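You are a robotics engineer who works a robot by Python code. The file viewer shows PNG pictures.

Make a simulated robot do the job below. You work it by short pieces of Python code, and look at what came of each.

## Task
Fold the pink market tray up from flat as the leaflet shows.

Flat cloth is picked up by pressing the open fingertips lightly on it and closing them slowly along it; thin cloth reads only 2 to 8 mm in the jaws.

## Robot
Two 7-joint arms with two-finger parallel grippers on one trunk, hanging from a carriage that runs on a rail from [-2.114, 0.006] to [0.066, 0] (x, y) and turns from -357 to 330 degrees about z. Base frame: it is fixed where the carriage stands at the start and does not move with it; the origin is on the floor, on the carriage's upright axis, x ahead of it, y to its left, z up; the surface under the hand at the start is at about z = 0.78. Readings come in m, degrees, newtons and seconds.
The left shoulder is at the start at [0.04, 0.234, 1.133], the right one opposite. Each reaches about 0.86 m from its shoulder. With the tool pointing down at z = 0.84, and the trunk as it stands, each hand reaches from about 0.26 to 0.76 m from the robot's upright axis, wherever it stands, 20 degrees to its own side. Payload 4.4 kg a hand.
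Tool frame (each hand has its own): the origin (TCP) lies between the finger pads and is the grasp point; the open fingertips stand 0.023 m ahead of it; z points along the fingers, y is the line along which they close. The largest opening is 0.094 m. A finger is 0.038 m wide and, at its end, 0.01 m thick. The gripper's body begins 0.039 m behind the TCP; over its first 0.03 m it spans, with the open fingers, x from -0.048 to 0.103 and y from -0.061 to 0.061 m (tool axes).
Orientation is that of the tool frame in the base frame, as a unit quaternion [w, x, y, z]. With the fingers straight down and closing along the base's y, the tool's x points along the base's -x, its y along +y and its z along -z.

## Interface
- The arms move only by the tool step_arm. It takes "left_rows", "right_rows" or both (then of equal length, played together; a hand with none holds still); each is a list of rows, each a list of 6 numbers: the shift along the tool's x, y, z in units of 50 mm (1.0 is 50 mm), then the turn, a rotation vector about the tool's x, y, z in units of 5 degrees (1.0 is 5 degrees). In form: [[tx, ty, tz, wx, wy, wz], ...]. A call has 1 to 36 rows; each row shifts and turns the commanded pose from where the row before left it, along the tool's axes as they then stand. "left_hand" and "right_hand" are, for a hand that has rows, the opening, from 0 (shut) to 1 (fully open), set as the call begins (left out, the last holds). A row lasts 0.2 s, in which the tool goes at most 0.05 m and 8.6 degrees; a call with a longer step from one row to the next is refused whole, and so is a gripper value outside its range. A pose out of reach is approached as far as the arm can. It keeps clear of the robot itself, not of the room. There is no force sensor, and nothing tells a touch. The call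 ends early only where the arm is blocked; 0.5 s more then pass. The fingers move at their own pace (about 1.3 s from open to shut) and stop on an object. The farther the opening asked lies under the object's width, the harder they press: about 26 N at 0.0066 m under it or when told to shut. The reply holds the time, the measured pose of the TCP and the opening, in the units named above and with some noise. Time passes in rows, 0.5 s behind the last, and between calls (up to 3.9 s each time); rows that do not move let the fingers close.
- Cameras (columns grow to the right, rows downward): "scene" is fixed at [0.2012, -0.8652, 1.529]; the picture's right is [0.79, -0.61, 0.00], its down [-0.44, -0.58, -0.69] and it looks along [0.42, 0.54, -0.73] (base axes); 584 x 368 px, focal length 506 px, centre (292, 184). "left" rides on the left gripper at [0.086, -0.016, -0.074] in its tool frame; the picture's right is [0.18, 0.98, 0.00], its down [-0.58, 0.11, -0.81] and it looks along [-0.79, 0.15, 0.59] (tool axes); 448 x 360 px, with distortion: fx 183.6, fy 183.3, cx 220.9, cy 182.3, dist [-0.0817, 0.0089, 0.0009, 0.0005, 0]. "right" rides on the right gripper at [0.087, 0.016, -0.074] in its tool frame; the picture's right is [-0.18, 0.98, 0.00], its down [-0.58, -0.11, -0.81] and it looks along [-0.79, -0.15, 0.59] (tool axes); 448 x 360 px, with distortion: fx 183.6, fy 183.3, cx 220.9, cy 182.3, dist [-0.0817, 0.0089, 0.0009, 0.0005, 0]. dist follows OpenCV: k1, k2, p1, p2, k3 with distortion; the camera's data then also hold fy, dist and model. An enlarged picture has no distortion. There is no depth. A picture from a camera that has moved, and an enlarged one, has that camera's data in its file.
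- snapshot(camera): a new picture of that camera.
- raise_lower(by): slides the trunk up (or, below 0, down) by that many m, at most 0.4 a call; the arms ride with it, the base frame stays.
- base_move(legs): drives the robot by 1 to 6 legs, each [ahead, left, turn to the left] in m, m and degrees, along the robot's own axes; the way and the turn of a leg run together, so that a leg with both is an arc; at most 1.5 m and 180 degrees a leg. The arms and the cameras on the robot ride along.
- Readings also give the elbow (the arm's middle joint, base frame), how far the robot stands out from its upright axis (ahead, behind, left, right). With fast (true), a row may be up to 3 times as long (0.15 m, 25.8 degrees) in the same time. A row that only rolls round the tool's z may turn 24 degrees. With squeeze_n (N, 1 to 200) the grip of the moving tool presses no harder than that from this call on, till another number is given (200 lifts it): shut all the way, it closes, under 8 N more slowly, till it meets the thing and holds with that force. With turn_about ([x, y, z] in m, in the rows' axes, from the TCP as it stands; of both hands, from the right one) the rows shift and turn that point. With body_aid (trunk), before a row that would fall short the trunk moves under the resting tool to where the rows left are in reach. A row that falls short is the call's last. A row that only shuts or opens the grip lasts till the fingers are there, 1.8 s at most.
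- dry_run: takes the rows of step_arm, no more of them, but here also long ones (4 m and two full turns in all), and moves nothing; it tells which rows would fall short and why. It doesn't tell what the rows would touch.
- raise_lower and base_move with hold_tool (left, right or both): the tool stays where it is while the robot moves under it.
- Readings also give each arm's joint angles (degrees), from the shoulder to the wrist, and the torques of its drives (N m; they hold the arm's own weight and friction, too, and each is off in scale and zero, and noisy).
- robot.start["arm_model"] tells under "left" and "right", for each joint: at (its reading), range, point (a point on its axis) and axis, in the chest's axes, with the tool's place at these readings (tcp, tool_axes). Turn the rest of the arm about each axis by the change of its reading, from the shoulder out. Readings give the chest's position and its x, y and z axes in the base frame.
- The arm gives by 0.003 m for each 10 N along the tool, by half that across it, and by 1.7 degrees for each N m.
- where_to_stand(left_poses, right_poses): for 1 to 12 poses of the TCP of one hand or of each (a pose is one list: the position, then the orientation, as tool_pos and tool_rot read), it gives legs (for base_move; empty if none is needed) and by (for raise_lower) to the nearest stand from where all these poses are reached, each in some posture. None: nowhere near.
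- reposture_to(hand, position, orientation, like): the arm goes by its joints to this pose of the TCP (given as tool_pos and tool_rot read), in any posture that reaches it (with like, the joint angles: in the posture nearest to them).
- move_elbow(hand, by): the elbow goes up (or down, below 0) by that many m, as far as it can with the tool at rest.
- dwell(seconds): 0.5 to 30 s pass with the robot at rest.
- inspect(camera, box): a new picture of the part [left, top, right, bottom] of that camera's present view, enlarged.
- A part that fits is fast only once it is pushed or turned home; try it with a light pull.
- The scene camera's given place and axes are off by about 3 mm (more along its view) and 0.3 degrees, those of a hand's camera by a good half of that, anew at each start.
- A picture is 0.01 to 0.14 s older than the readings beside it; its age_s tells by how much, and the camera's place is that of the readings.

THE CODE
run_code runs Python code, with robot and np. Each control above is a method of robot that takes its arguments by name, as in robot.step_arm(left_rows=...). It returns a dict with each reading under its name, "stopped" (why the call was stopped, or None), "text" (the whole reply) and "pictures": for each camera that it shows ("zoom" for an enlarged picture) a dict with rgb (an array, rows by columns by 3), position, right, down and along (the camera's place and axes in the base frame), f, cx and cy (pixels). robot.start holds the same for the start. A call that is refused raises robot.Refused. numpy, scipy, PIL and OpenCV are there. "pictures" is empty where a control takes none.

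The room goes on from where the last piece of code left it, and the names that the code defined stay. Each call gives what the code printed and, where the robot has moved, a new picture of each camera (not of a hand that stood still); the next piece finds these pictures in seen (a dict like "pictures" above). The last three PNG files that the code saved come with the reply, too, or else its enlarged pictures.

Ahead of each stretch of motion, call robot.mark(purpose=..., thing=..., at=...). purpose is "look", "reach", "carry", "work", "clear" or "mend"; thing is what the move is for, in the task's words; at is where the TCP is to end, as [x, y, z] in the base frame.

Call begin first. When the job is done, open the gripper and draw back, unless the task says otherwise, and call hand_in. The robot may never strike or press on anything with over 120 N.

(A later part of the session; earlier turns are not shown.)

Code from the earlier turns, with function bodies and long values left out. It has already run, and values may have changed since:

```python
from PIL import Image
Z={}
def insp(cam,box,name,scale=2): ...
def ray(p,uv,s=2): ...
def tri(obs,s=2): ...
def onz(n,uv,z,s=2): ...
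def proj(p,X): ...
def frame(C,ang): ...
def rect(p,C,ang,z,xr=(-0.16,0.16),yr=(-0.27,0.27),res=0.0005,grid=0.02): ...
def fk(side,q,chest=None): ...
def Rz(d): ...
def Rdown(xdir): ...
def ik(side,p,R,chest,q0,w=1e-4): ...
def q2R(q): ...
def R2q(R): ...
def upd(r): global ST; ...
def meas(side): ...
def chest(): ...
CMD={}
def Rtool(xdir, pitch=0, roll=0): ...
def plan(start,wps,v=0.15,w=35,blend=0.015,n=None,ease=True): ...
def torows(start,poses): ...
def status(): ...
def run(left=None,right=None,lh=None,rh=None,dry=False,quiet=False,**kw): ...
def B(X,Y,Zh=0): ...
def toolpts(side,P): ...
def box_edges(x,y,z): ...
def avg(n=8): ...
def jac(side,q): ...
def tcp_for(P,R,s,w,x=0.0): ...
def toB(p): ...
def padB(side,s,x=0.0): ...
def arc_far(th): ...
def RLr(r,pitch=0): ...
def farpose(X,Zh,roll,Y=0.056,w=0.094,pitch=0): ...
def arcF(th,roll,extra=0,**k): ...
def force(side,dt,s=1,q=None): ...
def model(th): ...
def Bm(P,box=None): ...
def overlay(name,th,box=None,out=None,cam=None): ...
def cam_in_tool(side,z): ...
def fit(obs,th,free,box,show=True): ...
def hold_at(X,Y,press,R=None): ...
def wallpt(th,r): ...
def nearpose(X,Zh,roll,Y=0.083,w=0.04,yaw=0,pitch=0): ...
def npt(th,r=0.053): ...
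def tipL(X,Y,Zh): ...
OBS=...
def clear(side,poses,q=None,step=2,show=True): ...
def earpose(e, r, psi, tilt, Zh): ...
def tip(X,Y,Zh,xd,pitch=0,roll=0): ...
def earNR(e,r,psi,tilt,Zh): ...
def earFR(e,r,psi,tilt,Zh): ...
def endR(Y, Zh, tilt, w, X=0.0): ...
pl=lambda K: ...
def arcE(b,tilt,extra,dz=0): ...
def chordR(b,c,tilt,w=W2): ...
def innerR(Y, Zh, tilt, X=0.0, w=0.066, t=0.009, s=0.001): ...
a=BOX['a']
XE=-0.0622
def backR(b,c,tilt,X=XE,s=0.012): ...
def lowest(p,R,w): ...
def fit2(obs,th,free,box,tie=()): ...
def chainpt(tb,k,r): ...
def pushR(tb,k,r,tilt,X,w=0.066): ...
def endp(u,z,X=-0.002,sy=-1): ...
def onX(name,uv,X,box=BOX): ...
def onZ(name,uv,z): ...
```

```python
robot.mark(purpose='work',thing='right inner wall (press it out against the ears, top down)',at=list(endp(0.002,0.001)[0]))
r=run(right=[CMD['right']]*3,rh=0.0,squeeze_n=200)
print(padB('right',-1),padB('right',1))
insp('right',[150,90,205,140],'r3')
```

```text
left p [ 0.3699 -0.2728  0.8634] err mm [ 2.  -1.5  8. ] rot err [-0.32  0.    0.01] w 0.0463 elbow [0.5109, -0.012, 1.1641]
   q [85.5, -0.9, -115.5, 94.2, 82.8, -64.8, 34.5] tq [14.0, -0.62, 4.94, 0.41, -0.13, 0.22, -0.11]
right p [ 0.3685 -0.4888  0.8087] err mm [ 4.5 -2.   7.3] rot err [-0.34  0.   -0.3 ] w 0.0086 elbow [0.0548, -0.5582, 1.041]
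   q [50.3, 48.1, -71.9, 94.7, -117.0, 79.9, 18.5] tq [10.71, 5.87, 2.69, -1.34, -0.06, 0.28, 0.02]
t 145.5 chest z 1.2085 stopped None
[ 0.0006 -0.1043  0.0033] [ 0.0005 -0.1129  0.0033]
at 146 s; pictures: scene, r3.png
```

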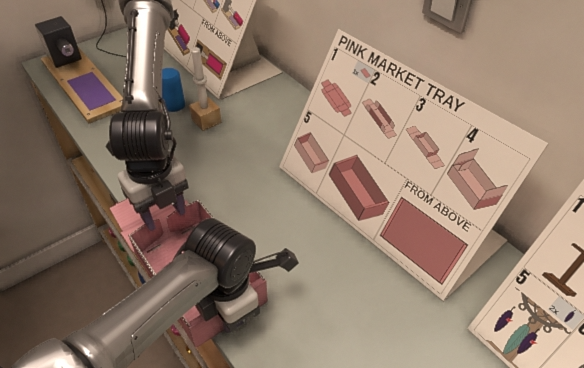

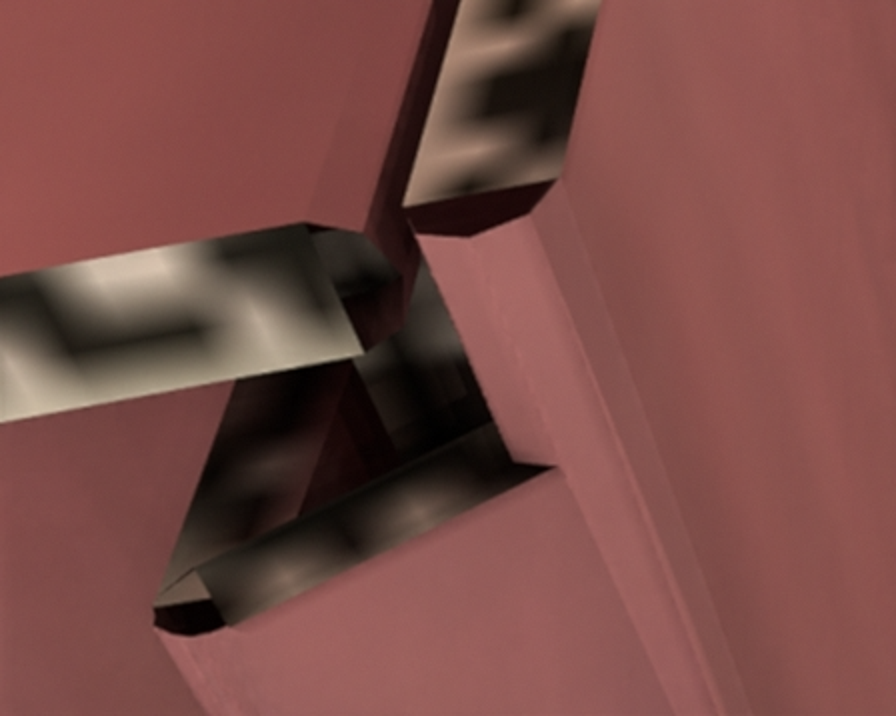

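```python
print([(k,toB(v['position']).round(3)) for k,v in Z.items()])
r=run(right=[CMD['right']]*2,rh=0.015/0.094)
print(padB('right',-1),padB('right',1))
insp('right',[150,90,205,140],'r3')
```

```text
[('a', array([-0.163, -0.486,  0.747])), ('b', array([-0.163, -0.486,  0.747])), ('c', array([-0.163, -0.486,  0.747])), ('ra', array([-0.096,  0.023,  0.409])), ('la', array([-0.011,  0.323,  0.318])), ('sa', array([-0.163, -0.486,  0.747])), ('f1', array([-0.163, -0.486,  0.747])), ('f2', array([-0.096,  0.023,  0.409])), ('f3', array([-0.163, -0.486,  0.747])), ('g1', array([-0.011,  0.323,  0.318])), ('g2', array([-0.096,  0.023,  0.409])), ('g3', array([-0.163, -0.486,  0.747])), ('S', array([-0.163, -0.486,  0.747])), ('R', array([-0.096,  0.023,  0.409])), ('L', array([-0.011,  0.323,  0.318])), ('h1', array([-0.163, -0.486,  0.747])), ('h2', array([-0.096,  0.023,  0.409])), ('h3', array([-0.096,  0.023,  0.409])), ('a1', array([-0.163, -0.486,  0.747])), ('a2', array([-0.163, -0.486,  0.747])), ('a3', array([-0.234, -0.065,  0.488])), ('a4', array([-0.019,  0.164,  0.397])), ('b1', array([0.116, 0.17 , 0.184])), ('b2', array([0.116, 0.17 , 0.098])), ('c1', array([-0.163, -0.486,  0.747])), ('c2', array([0.107, 0.152, 0.098])), ('d1', array([0.148, 0.176, 0.109])), ('d2', array([-0.163, -0.486,  0.747])), ('e1', array([0.125, 0.173, 0.126])), ('e2', array([-0.163, -0.486,  0.747])), ('e3', array([-0.163, -0.486,  0.747])), ('t0', array([0.125, 0.173, 0.126])), ('t1', array([0.125, 0.173, 0.126])), ('u1', array([0.026, 0.141, 0.127])), ('u2', array([-0.163, -0.486,  0.747])), ('k1', array([0.054, 0.15 , 0.148])), ('k2', array([0.054, 0.15 , 0.148])), ('k3', array([ 0.204, -0.04 ,  0.097])), ('k4', array([ 0.204, -0.04 ,  0.097])), ('v1', array([0.087, 0.157, 0.151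])), ('v2', array([-0.163, -0.486,  0.747])), ('w1', array([ 0.091, -0.121,  0.17 ])), ('w2', array([-0.163, -0.486,  0.747])), ('w3', array([-0.016,  0.202,  0.172])), ('s1.png', array([-0.163, -0.486,  0.747])), ('s1', array([-0.163, -0.486,  0.747])), ('l1', array([-0.017,  0.196,  0.155])), ('r1', array([ 0.089, -0.12 ,  0.122])), ('r2', array([ 0.087, -0.124,  0.101])), ('s2', array([-0.163, -0.486,  0.747])), ('r3', array([ 0.087, -0.124,  0.101])), ('r4', array([ 0.087, -0.124,  0.101])), ('s3', array([-0.163, -0.486,  0.747])), ('r5', array([ 0.087, -0.124,  0.101]))]
left p [ 0.37   -0.2728  0.8633] err mm [ 2.1 -1.5  7.9] rot err [-0.32 -0.16  0.01] w 0.0462 elbow [0.5109, -0.0114, 1.1666]
   q [85.5, -1.0, -115.5, 94.2, 82.8, -64.8, 34.5] tq [13.86, -0.22, 5.18, 1.07, -0.08, 0.13, -0.1]
right p [ 0.368  -0.4876  0.8061] err mm [ 4.  -0.8  4.7] rot err [-0.23  0.   -0.3 ] w 0.0154 elbow [0.0544, -0.5573, 1.0405]
   q [50.2, 48.0, -72.0, 94.5, -116.9, 79.7, 18.4] tq [11.44, 6.82, 3.47, -0.78, -0.58, 0.16, -0.02]
t 146.3 chest z 1.2085 stopped None
[ 0.0001 -0.0997  0.0007] [-0.     -0.1151  0.0007]
at 146 s; pictures: scene, right, r3.png
```

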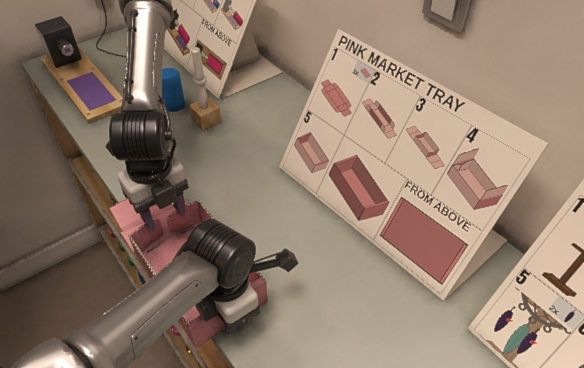

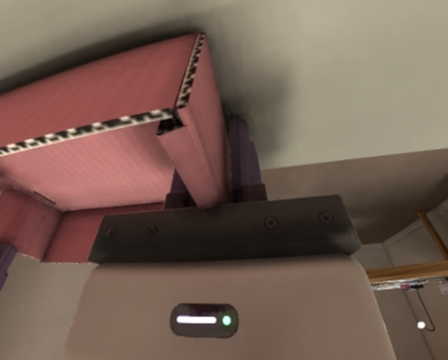

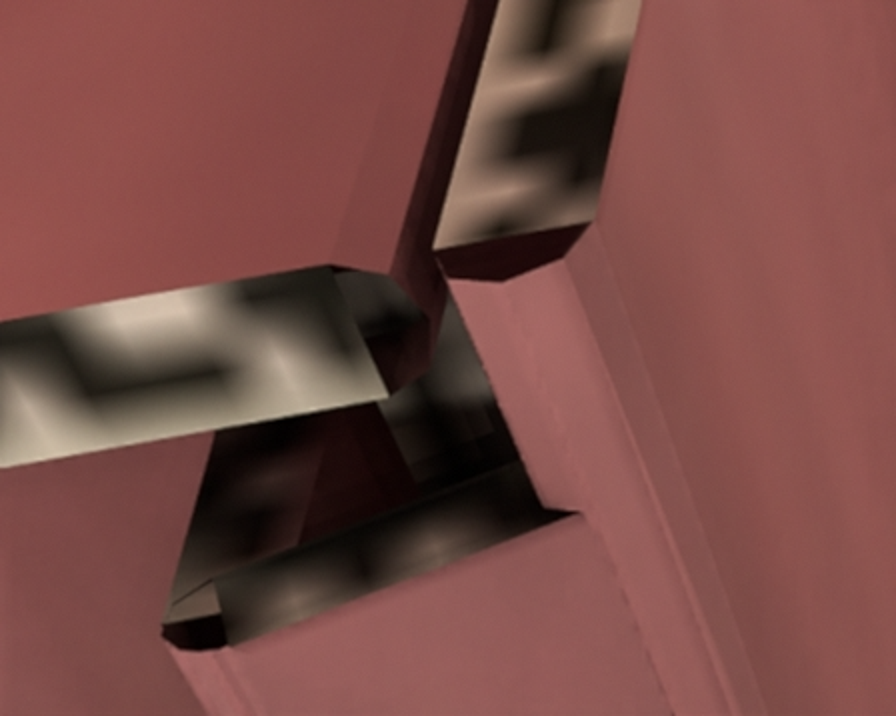

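```python
for X in (0.0611,):
  A=[onX('r3',uv,X) for uv in [(212,578),(520,460),(228,646),(580,514),(163,622),(216,432)]]
  print([x.round(4) for x in A])
  for i in (0,2):
    d=A[i]-A[i+1];print(np.degrees(np.arctan2(d[2],d[1])),np.linalg.norm(d))
  d=A[4]-A[5];print('inner wall',np.degrees(np.arctan2(d[2],d[1])))
print(onX('r3',(434,250),0.066),onX('r3',(592,222),0.066))
for n in ['t0','t1','k1','k2']:
    print(n,Z[n]['rgb'].shape,Z[n]['f'])
def save(n,out=None,s=2):
    im=Image.fromarray(Z[n]['rgb']);im.resize((im.width*s,im.height*s),Image.BICUBIC).save((out or n)+'.png')
for n in ['f3','g1','g3']: save(n)
```

```text
[array([ 0.0611, -0.1038,  0.0612]), array([ 0.0611, -0.1096,  0.0591]), array([ 0.0611, -0.1046,  0.0634]), array([ 0.0611, -0.1111,  0.0612]), array([ 0.0611, -0.1031,  0.0623]), array([ 0.0611, -0.1029,  0.0564])]
19.52541320058845 0.006199856214891901
18.654886171306273 0.006861163978580629
inner wall 91.9198560189352
[ 0.066  -0.1101  0.0602] [ 0.066  -0.1129  0.0602]
t0 (358, 448, 3) 515.3
t1 (358, 448, 3) 1057.3
k1 (358, 448, 3) 880.6
k2 (358, 448, 3) 907.5
at 146 s; pictures: f3.png, g1.png, g3.png
```

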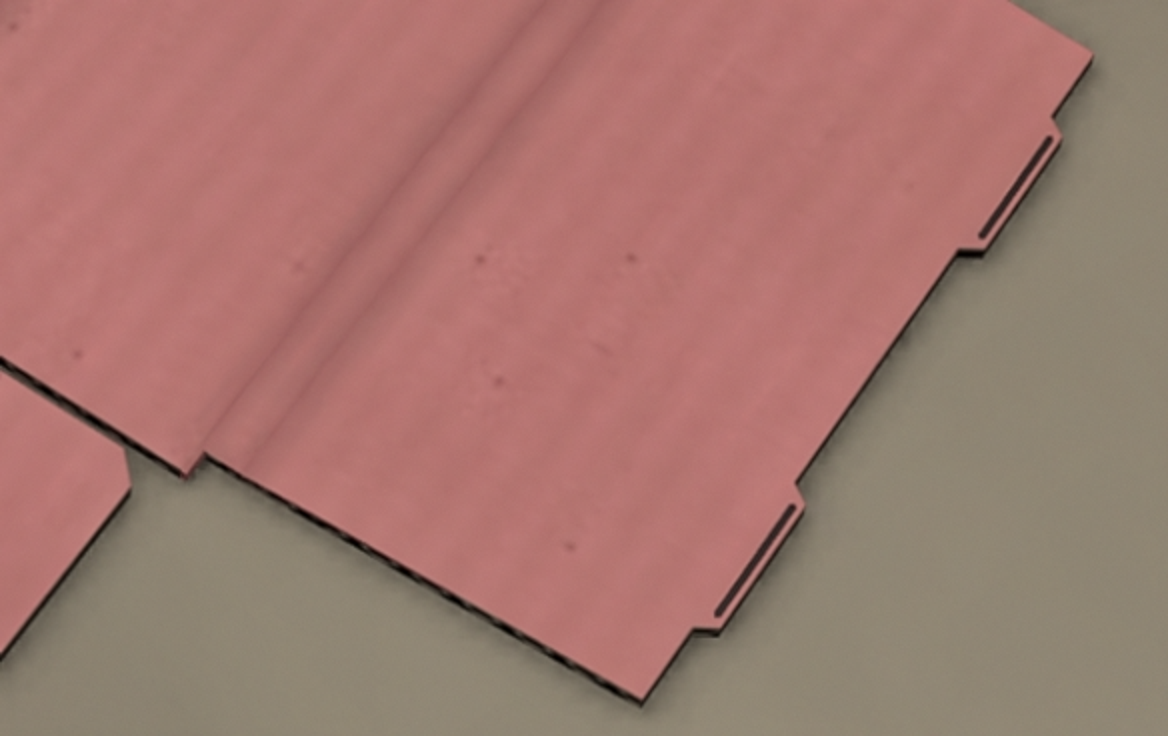

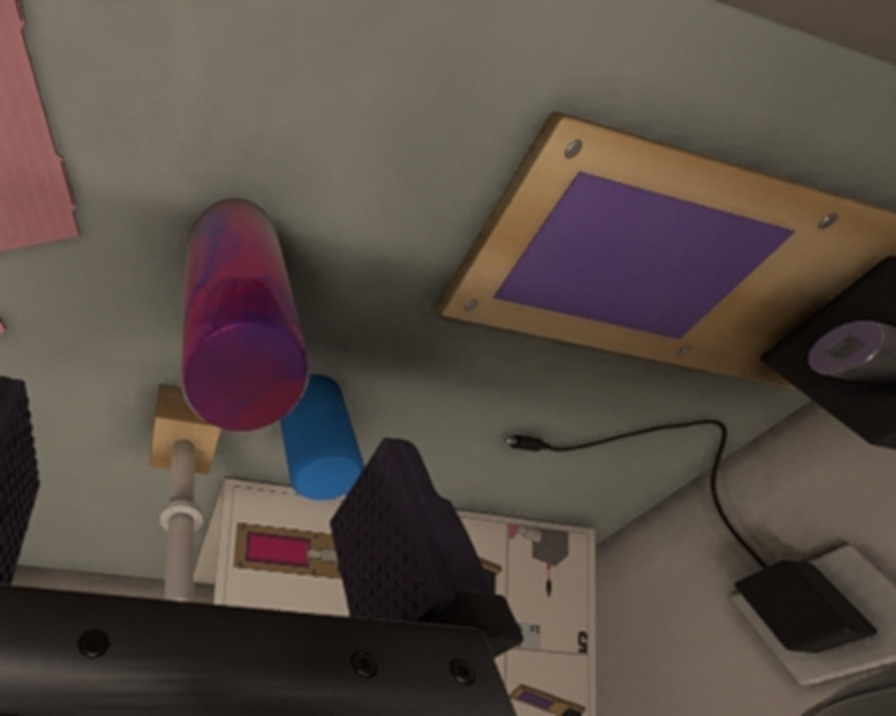

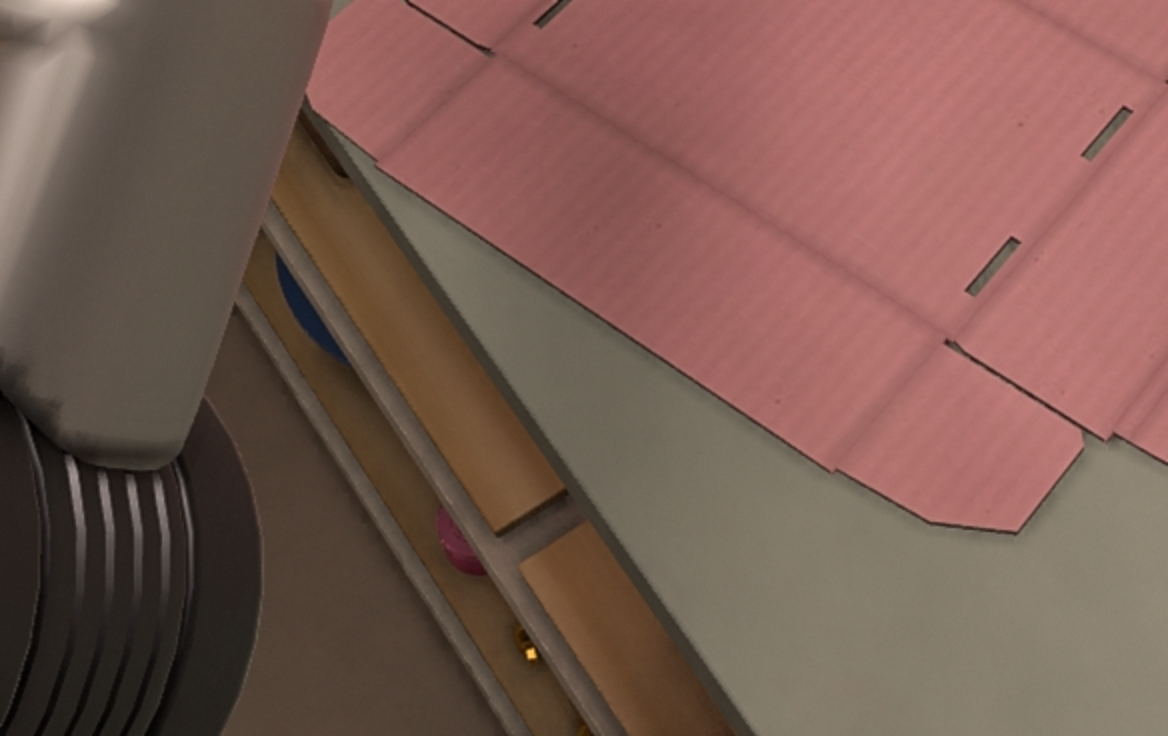

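```python
f=lambda uv:onZ('f3',uv,0)
n0=f((205,453));c1=f((641,697));c2=f((1091,56))
ex=(c2-c1)/np.linalg.norm(c2-c1);ey=np.array([ex[1],-ex[0],0]);ey*=np.sign(ey@(c1-n0))
print('I width',np.linalg.norm(c2-c1))
for n,uv in [('notch out',(186,472)),('crease1',(400,170)),('crease1b',(300,312)),('crease2',(444,196)),('crease2b',(330,345)),('I corner',(641,697)),('tab base',(695,627)),('tab tip',(720,628)),('tip2',(805,509)),('line',(718,613)),('line2',(792,508))]:
    d=f(uv)-n0;print(n,round(d@ey,4),round(d@ex,4))
g=lambda uv:onZ('g3',uv,0)
for n,uv in [('notch',(1115,433)),('crease',(1060,212)),('crease',(1120,137)),('slot',(967,290)),('slot',(1011,237)),('slot',(1020,242)),('slot',(975,295)),('slot2',(1082,156)),('slot2',(1090,161))]:
    d=g(uv)-n0;print(n,round(d@ey,4),round(d@ex,4))
```

```text
I width 0.12118491522684113
notch out -0.0005 -0.0038
crease1 -0.0028 0.0523
crease1b -0.0016 0.0254
crease2 0.0044 0.0523
crease2b 0.0046 0.0235
I corner 0.0665 0.0037
tab base 0.0671 0.0164
tab tip 0.0698 0.0182
tip2 0.07 0.0398
line 0.0685 0.0199
line2 0.0685 0.0389
notch 0.0003 -0.0001
crease -0.0654 0.0612
crease -0.0665 0.1008
slot -0.0729 0.0159
slot -0.0733 0.0425
slot -0.0695 0.0426
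slot -0.0694 0.0159
slot2 -0.0729 0.0858
slot2 -0.0693 0.0856
at 146 s; pictures: none, as the robot has not moved
```

```python
P=[endp(0.002,z,X=-0.004) for z in (-0.007,-0.010)]
r=run(right=P)
print(padB('right',-1),padB('right',1))
insp('right',[150,90,205,140],'r3')
```

```text
left p [ 0.37   -0.2728  0.8633] err mm [ 2.1 -1.5  7.9] rot err [-0.32 -0.16  0.01] w 0.0466 elbow [0.5109, -0.0114, 1.1666]
   q [85.5, -1.0, -115.5, 94.2, 82.8, -64.8, 34.5] tq [13.66, -0.23, 5.51, 0.44, -0.06, 0.34, -0.19]
right p [ 0.3683 -0.4874  0.8058] err mm [ 4.3 -0.6 10.4] rot err [ 0.   0.  -0.3] w 0.0159 elbow [0.0568, -0.5547, 1.0379]
   q [50.1, 48.0, -71.9, 94.4, -116.9, 79.6, 18.3] tq [6.48, 6.43, 0.21, -3.48, -1.13, -0.51, -0.14]
t 147.0 chest z 1.2089 stopped None
[ 0.0004 -0.0992  0.0004] [ 0.0003 -0.1151  0.0004]
at 147 s; pictures: scene, r3.png
```

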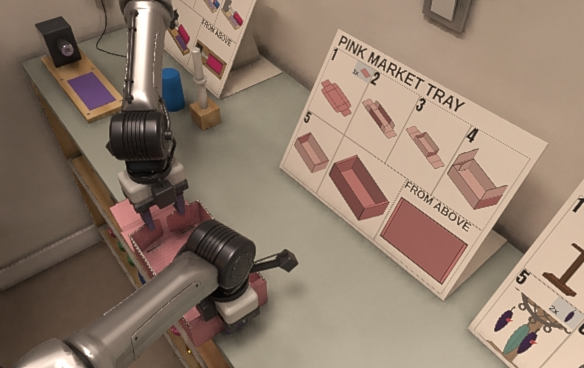

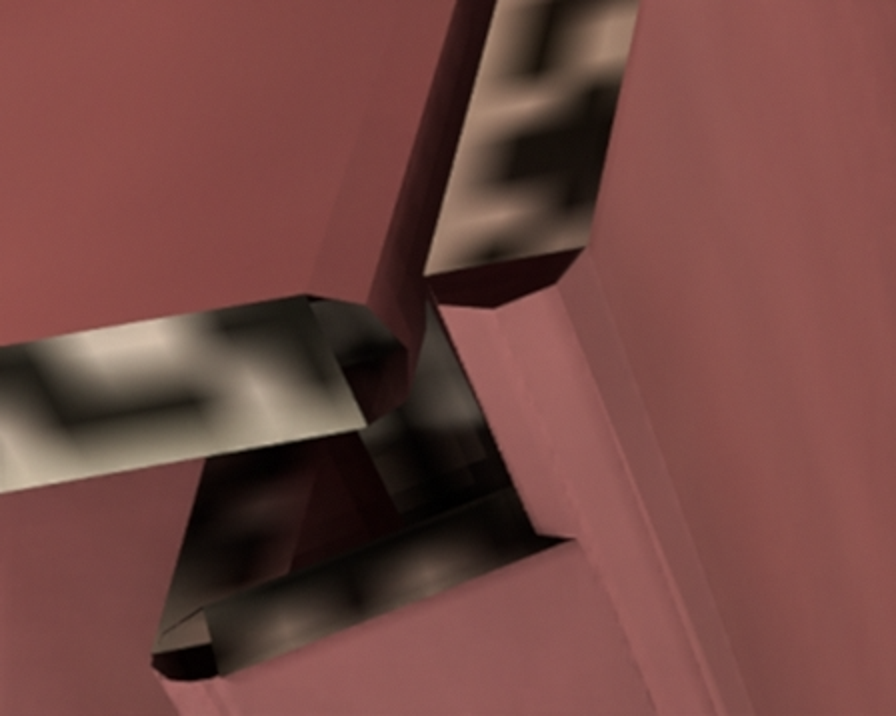

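```python
robot.mark(purpose='reach',thing='rim of the right end wall (to press it home with the fingertips)',at=list(endp(0.004,0.072)[0]))
P=[endp(0.002,z,X=-0.003) for z in (-0.002,0.010,0.022,0.030)]
r=run(right=P,rh=0.022/0.094)
print(padB('right',-1),padB('right',1))
insp('right',[160,55,215,105],'r3')
insp('right',[100,0,330,184],'r1')
insp('scene',[160,270,280,368],'s2')
```

```text
left p [ 0.3707 -0.2702  0.8627] err mm [2.8 1.1 7.3] rot err [-0.32 -0.16  0.01] w 0.0468 elbow [0.508, -0.0126, 1.1661]
   q [85.3, -1.0, -115.7, 94.0, 82.6, -64.7, 34.5] tq [13.75, -0.64, 5.26, 0.84, -0.01, 0.21, -0.18]
right p [ 0.3675 -0.4858  0.8337] err mm [ 2.5  1.  -1.7] rot err [ 0.    0.57 -0.76] w 0.0218 elbow [0.0542, -0.5614, 1.0564]
   q [52.6, 49.3, -72.2, 97.1, -114.8, 82.3, 20.0] tq [17.83, 7.88, 8.2, 1.58, -0.25, 0.1, -0.07]
t 148.1 chest z 1.2099 stopped None
[-0.0006 -0.0946  0.0283] [-0.0009 -0.1164  0.0283]
at 148 s; pictures: scene, right, r3.png, r1.png, s2.png
```

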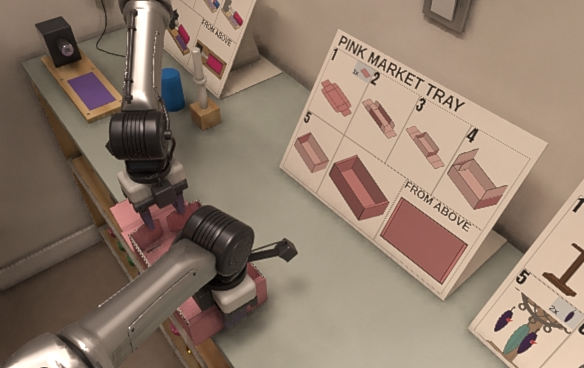

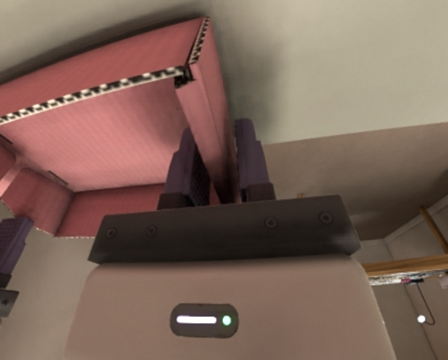

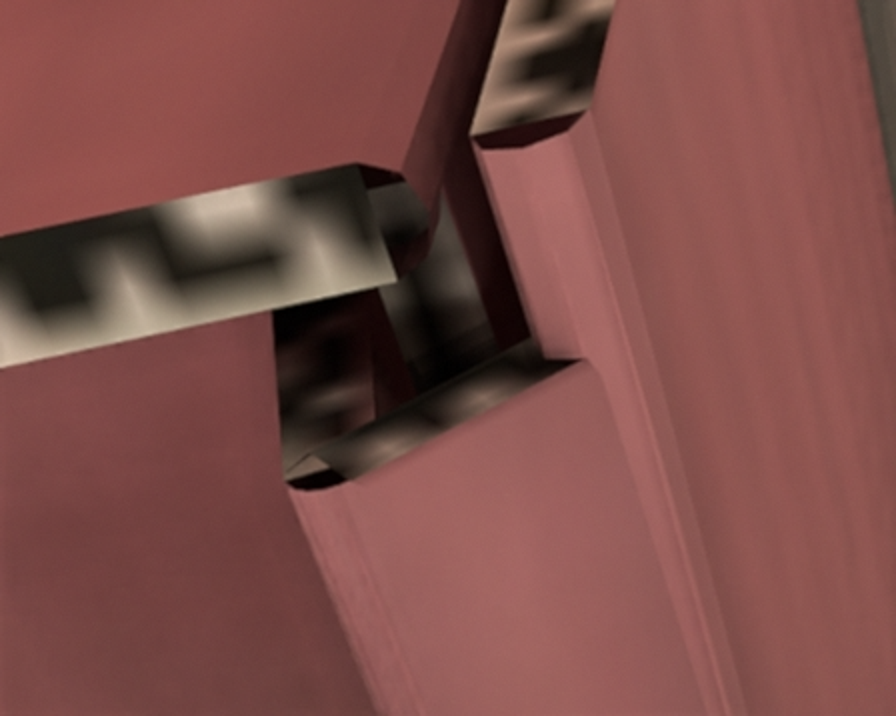

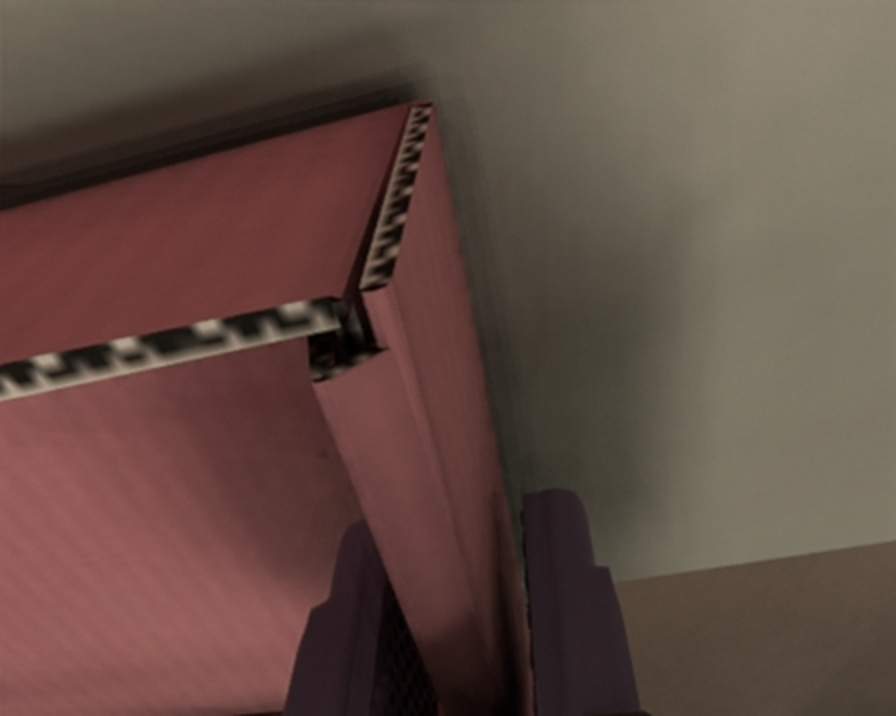

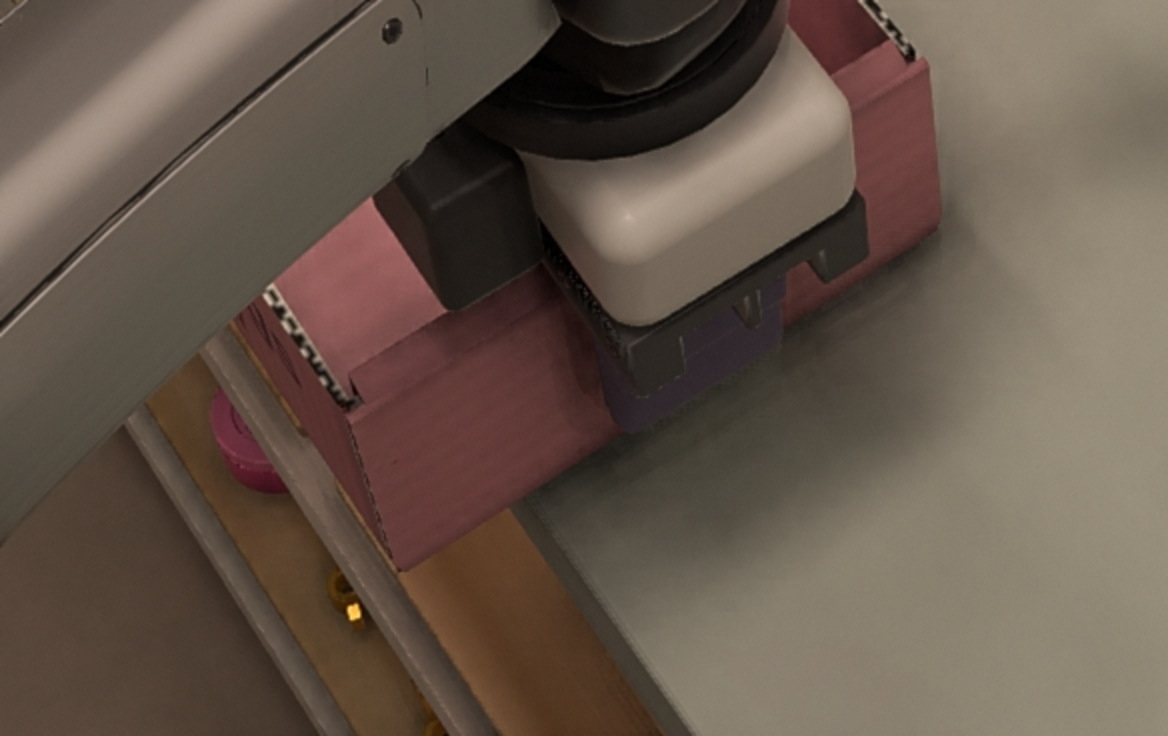

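```python
X=0.0611
A=[onX('r3',uv,X) for uv in [(312,453),(530,337),(355,480),(580,362),(285,478),(273,313)]]
print([x.round(4) for x in A])
for i in (0,2):
    d=A[i]-A[i+1];print(np.degrees(np.arctan2(d[2],d[1])),np.linalg.norm(d))
d=A[4]-A[5];print('inner wall',np.degrees(np.arctan2(d[2],d[1])))
print(onX('r3',(471,135),0.066),onX('r3',(586,110),0.066),onX('r1',(413,108),0.066),onX('r1',(432,104),0.066))
z=insp('right',[165,60,205,95],'r4')
im=np.clip(255*(z['rgb']/255.)**0.5,0,255).astype(np.uint8);Image.fromarray(im).resize((896,int(896*im.shape[0]/im.shape[1])),Image.BICUBIC).save('r4g.png')
z=insp('scene',[178,305,218,340],'s4')
```

```text
[array([ 0.0611, -0.1044,  0.066 ]), array([ 0.0611, -0.1096,  0.0623]), array([ 0.0611, -0.1058,  0.0678]), array([ 0.0611, -0.1111,  0.0643]), array([ 0.0611, -0.1039,  0.067 ]), array([ 0.0611, -0.1021,  0.0576])]
35.21846177211352 0.006349914886152252
34.03314326335698 0.006363378861605706
inner wall 100.98298238474582
[ 0.066  -0.11    0.0635] [ 0.066  -0.1127  0.0636] [ 0.066  -0.1114  0.0033] [ 0.066  -0.1142  0.0041]
at 148 s; pictures: r4.png, r4g.png, s4.png
```

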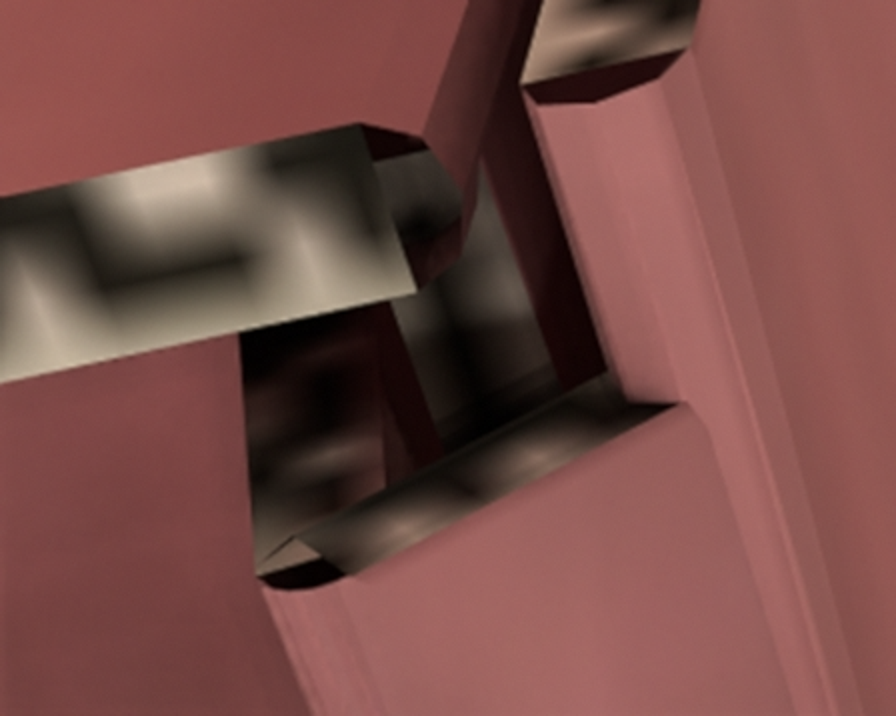

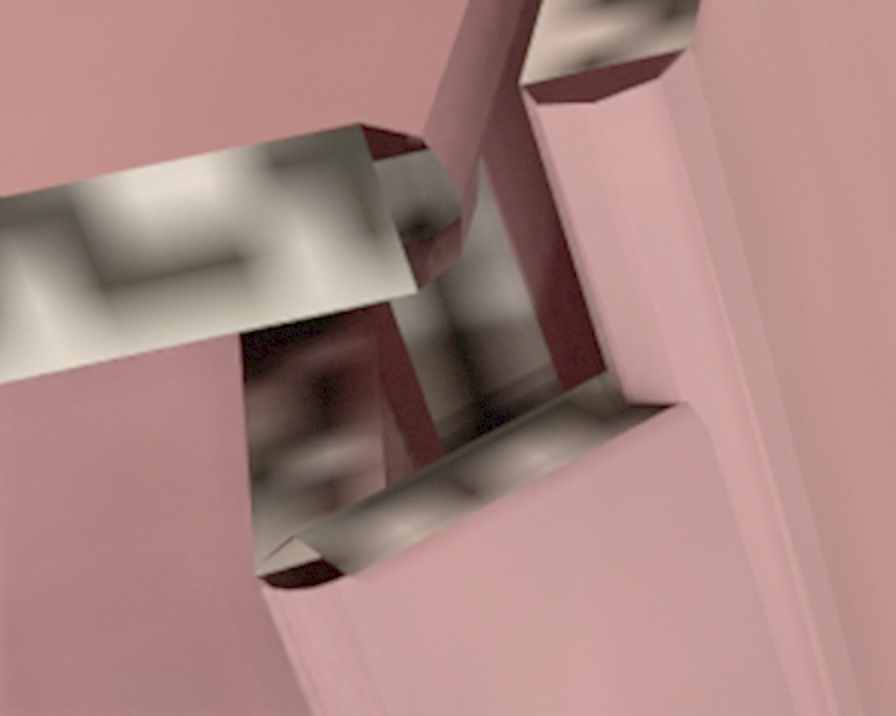

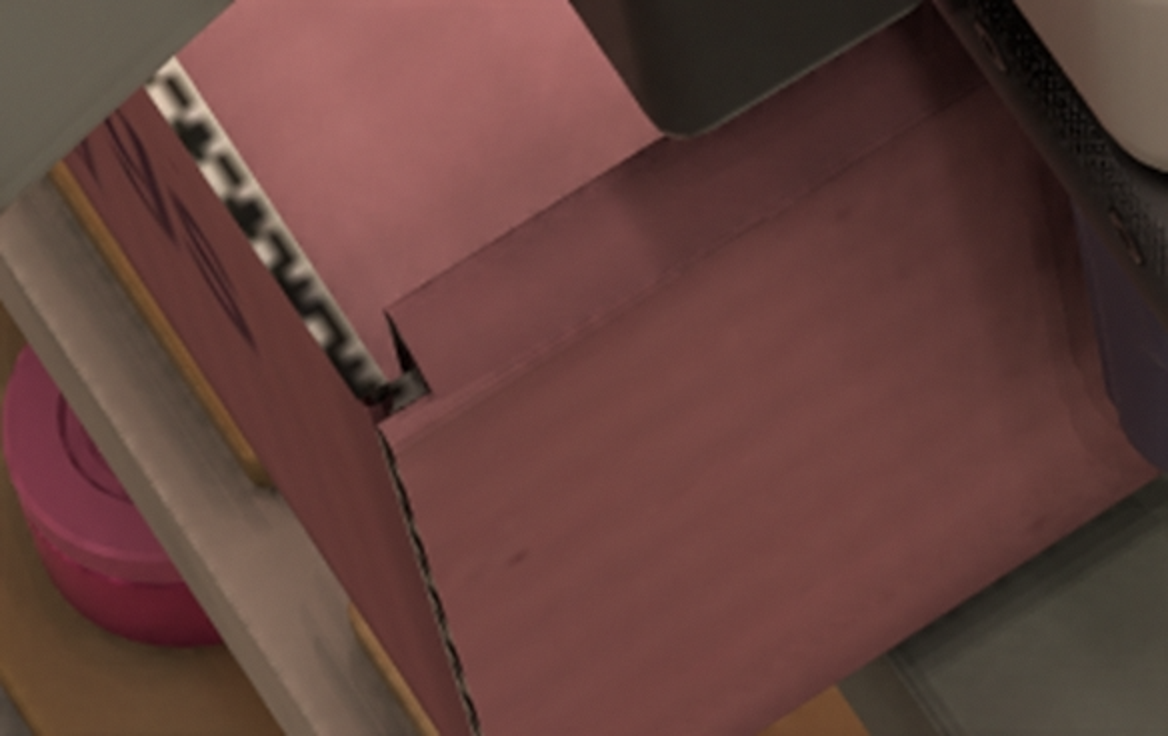

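```python
# which sign of pitch lowers the camera (tool +x) side?
sg=1 if Rtool(a,15,0)[2,0]<0 else -1
def endq(u,z,X,p): return tip(X,-(0.1085-u),z,0,sg*p)
P=[endq(0.0015,0.027,-0.005,4),endq(0.001,0.022,-0.009,10),endq(0.001,0.017,-0.012,15),endq(0.001,0.012,-0.012,15),endq(0.001,0.006,-0.012,15),endq(0.001,0.0,-0.012,15),endq(0.001,-0.004,-0.012,15)]
print(sg,P[-1][1].round(2));run(right=P,dry=True)
robot.mark(purpose='mend',thing='right inner wall (press it out and its top down until the tabs click)',at=list(endq(0.001,0.007,-0.012,15)[0]))
r=run(right=P,rh=0.007/0.094)
print(padB('right',-1),padB('right',1))
insp('right',[100,60,330,244],'r1')
insp('scene',[160,270,280,368],'s2')
```

```text
-1 [[ 0.97 -0.01 -0.26]
 [-0.01 -1.    0.  ]
 [-0.26  0.   -0.97]]
every row is in reach
left p [ 0.3705 -0.2718  0.862 ] err mm [ 2.6 -0.5  6.6] rot err [-0.24 -0.08  0.01] w 0.0468 elbow [0.511, -0.012, 1.1639]
   q [85.2, -1.0, -115.7, 94.0, 82.7, -64.7, 34.5] tq [14.35, -0.07, 5.49, 0.28, -0.27, 0.27, -0.13]
right p [ 0.3681 -0.4893  0.813 ] err mm [ 6.2 -1.6 12.4] rot err [-0.27 -1.45 -0.62] w 0.0094 elbow [0.0932, -0.5471, 1.0443]
   q [54.6, 43.3, -75.2, 87.1, -111.2, 91.6, 16.6] tq [5.15, 5.89, -0.54, -2.69, -0.95, -0.96, -0.09]
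t 150.3 chest z 1.2095 stopped None
[-0.0052 -0.1043  0.0082] [-0.0053 -0.1137  0.0083]
at 150 s; pictures: scene, right, r1.png, s2.png
```

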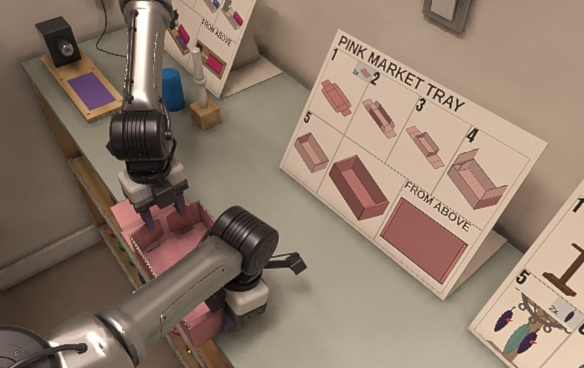

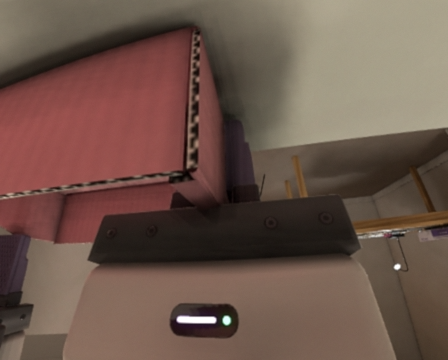

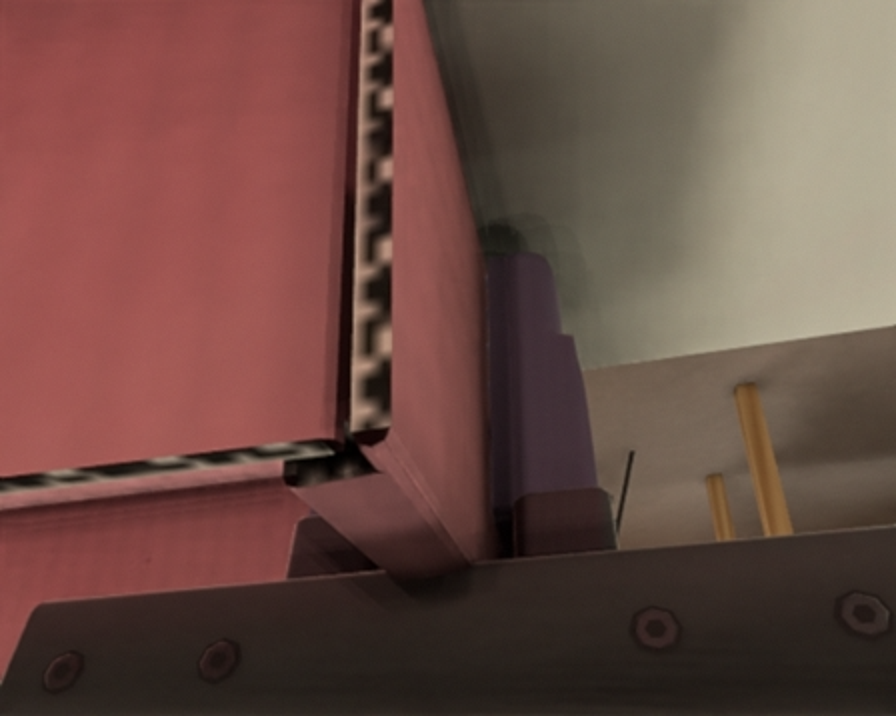

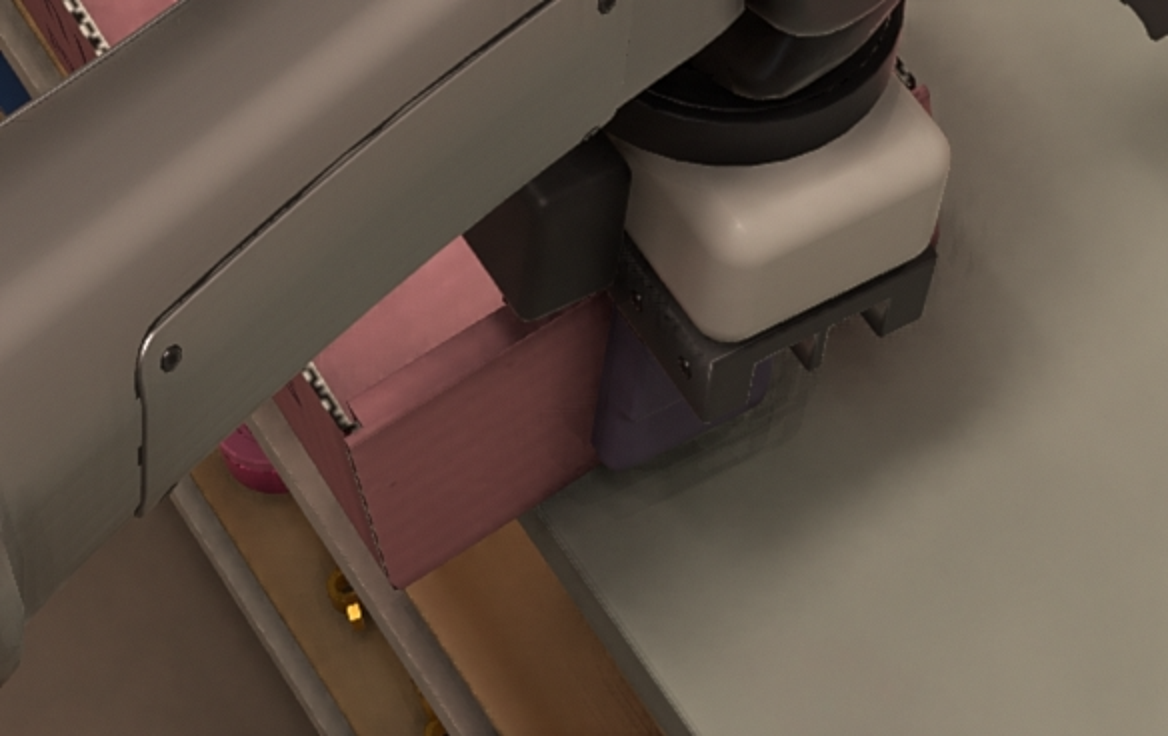

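```python
z=insp('right',[160,155,215,200],'r4')
im=np.clip(255*(z['rgb']/255.)**0.6,0,255).astype(np.uint8);Image.fromarray(im).resize((im.shape[1]*2,im.shape[0]*2),Image.BICUBIC).save('r4.png')
print(toB(z['position']))
```

```text
[ 0.1009 -0.1264  0.0823]
at 150 s; pictures: r4.png
```

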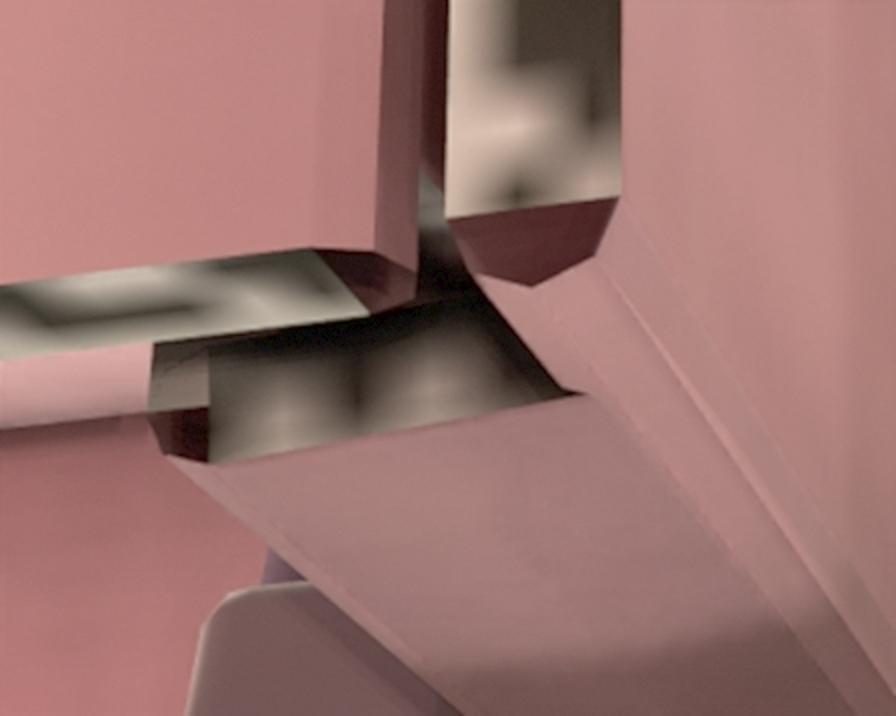

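```python
A=[onX('r4',uv,0.0611) for uv in [(210,462),(580,393)]];d=A[0]-A[1];print(A,np.degrees(np.arctan2(d[2],d[1])))
A=[onX('r4',uv,0.066) for uv in [(0,285),(312,247)]];d=A[0]-A[1];print(A,np.degrees(np.arctan2(d[2],d[1])))
robot.mark(purpose='clear',thing='right end wall (let go, check that the tabs hold)',at=list(endq(0.004,0.035,-0.005,5)[0]))
P=[endq(0.001,-0.005,-0.012,15),endq(0.001,0.0,-0.012,15),endq(0.002,0.012,-0.011,14),endq(0.004,0.025,-0.008,10),endq(0.005,0.034,-0.005,6)]
r=run(right=P,rh=0.03/0.094)
print(padB('right',-1),padB('right',1))
insp('right',[100,0,330,184],'r1')
insp('scene',[160,270,280,368],'s2')
```

```text
[array([ 0.0611, -0.107 ,  0.064 ]), array([ 0.0611, -0.1132,  0.0636])] 3.7223458032856316
[array([ 0.066 , -0.1059,  0.063 ]), array([ 0.066 , -0.1108,  0.0631])] -0.7998255304753875
left p [ 0.3699 -0.2702  0.863 ] err mm [2.  1.1 7.6] rot err [-0.32 -0.16 -0.07] w 0.0469 elbow [0.5128, -0.0111, 1.1657]
   q [85.3, -1.0, -115.7, 94.0, 82.6, -64.6, 34.5] tq [13.83, -0.7, 4.97, 0.9, 0.08, 0.2, -0.14]
right p [ 0.3685 -0.4807  0.8363] err mm [ 3.1  3.1 -3. ] rot err [-0.05  0.54 -0.53] w 0.0304 elbow [0.0743, -0.5588, 1.0553]
   q [54.4, 46.7, -73.1, 94.5, -112.3, 88.3, 19.7] tq [17.87, 5.92, 7.68, 1.75, -0.08, 0.11, -0.06]
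t 152.6 chest z 1.2101 stopped None
[-0.002  -0.0852  0.031 ] [-0.0023 -0.1156  0.0311]
at 153 s; pictures: scene, right, r1.png, s2.png
```

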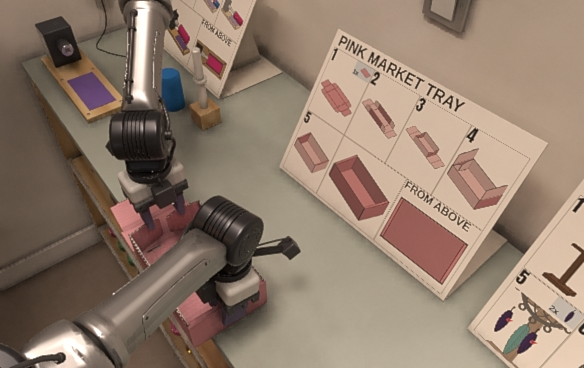

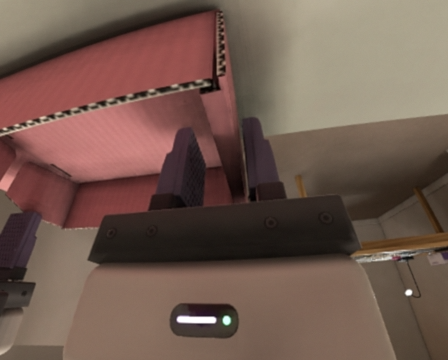

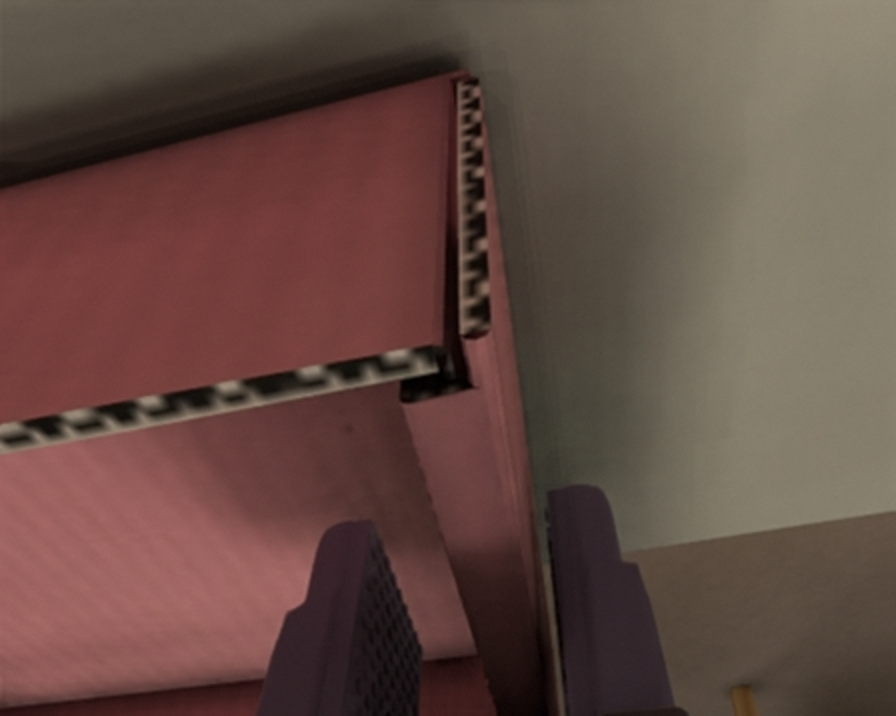

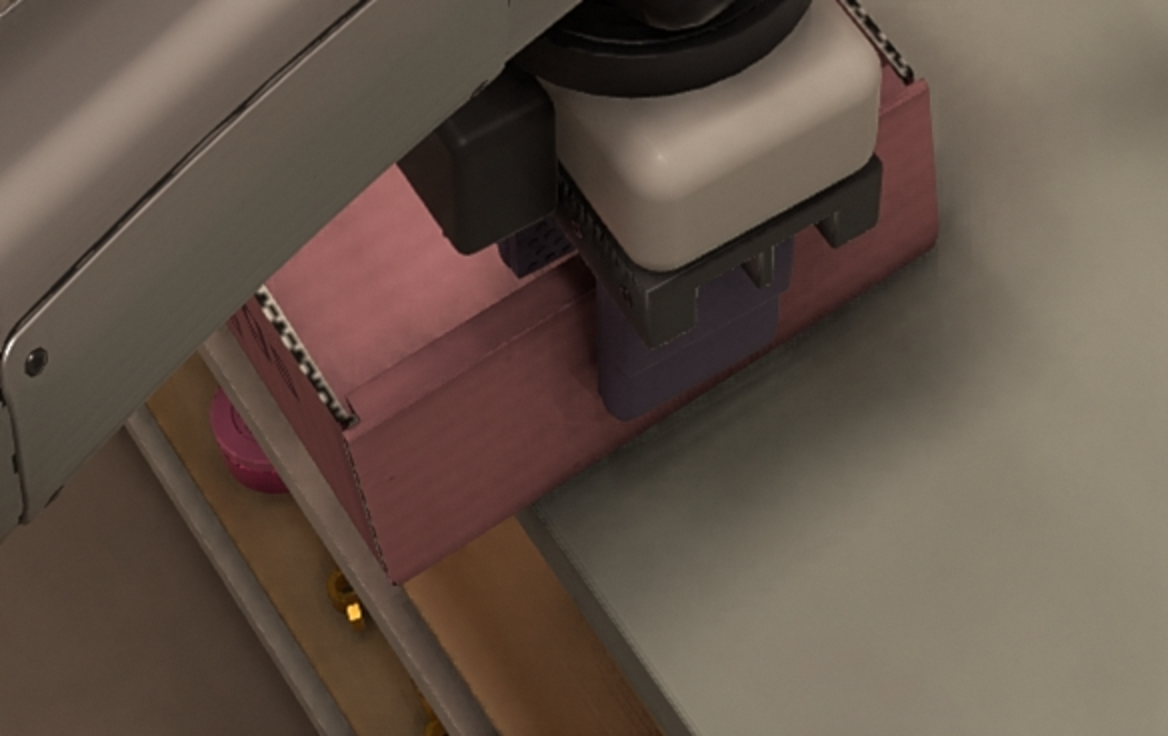

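```python
print(XE, OBS)
DY=-0.004
def innerL(Y,Zh,tilt,X=0.0,w=0.066,t=0.009,s=0.001,hd=0):
    if hd==0: R=Rtool(a,0,tilt);o=np.array([0,(w/2+t),0.023-s])
    else: R=Rtool(a+180,0,-tilt);o=np.array([0,-(w/2+t),0.023-s])
    return (B(X,Y+DY,Zh)-R@o,R)
def backL(b,c,tilt,X=-0.062,s=0.012,hd=0):
    t=np.radians(b);return innerL(0.1085+c*np.cos(t),-0.0015+c*np.sin(t),tilt,X,t=0.0098,s=s,hd=hd)
def pushL(tb,k,r,tilt,X,w=0.066,hd=0):
    u,z=chainpt(tb,k,r);return innerL(0.1085-u,z,tilt,X,w=w,t=0.009,s=0.001,hd=hd)
for hd in (0,180):
    W=[tip(-0.002,0.109,0.085,90),innerL(0.22,0.085,20,-0.062,hd=hd),innerL(0.255,0.05,25,-0.064,hd=hd),backL(0,0.142,25,hd=hd),backL(20,0.134,25,hd=hd),backL(45,0.13,25,hd=hd),pushL(70,60,0.05,15,-0.04,hd=hd),pushL(90,84,0.045,0,0,hd=hd),tip(0,0.1,0.01,hd)]
    print(hd,W[3][1].round(2),W[3][0])
    P=plan(CMD['left'],W,v=0.15,w=40)
    q=clear('left',P)
    run(left=P[:36],dry=True)
```

```text
-0.0622 {'bottle': (array([ 0.465, -0.018,  0.78 ]), 0.927, 0.028), 'post': (array([ 0.609, -0.005,  0.78 ]), 0.951, 0.008), 'blue': (array([0.56, 0.08, 0.78]), 0.89, 0.025)}
0 [[ 1.   -0.01 -0.  ]
 [-0.01 -0.91 -0.42]
 [ 0.    0.42 -0.91]] [ 0.3094 -0.0898  0.7728]
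{'bottle': (np.float64(0.022), array([ 0.309, -0.087,  0.794]), array([0.553, 0.108, 1.119])), 'post': (np.float64(0.135), array([ 0.309, -0.087,  0.794]), array([0.553, 0.108, 1.119])), 'blue': (np.float64(0.132), array([ 0.309, -0.087,  0.794]), array([0.553, 0.108, 1.119]))} q end [  85.   -6. -124.   87.   86.  -56.  -57.]
every row is in reach
180 [[-1.    0.01 -0.  ]
 [ 0.01  0.91 -0.42]
 [ 0.   -0.42 -0.91]] [ 0.3094 -0.0898  0.7728]
{'bottle': (np.float64(0.049), array([ 0.309, -0.102,  0.808]), array([0.516, 0.213, 1.012])), 'post': (np.float64(0.08), array([ 0.37 , -0.28 ,  0.815]), array([0.489, 0.016, 1.049])), 'blue': (np.float64(0.091), array([ 0.309, -0.135,  0.857]), array([0.528, 0.175, 1.032]))} q end [ 65.   1. -99.  87.  65. -80. 117.]
every row is in reach
at 153 s; pictures: scene
```

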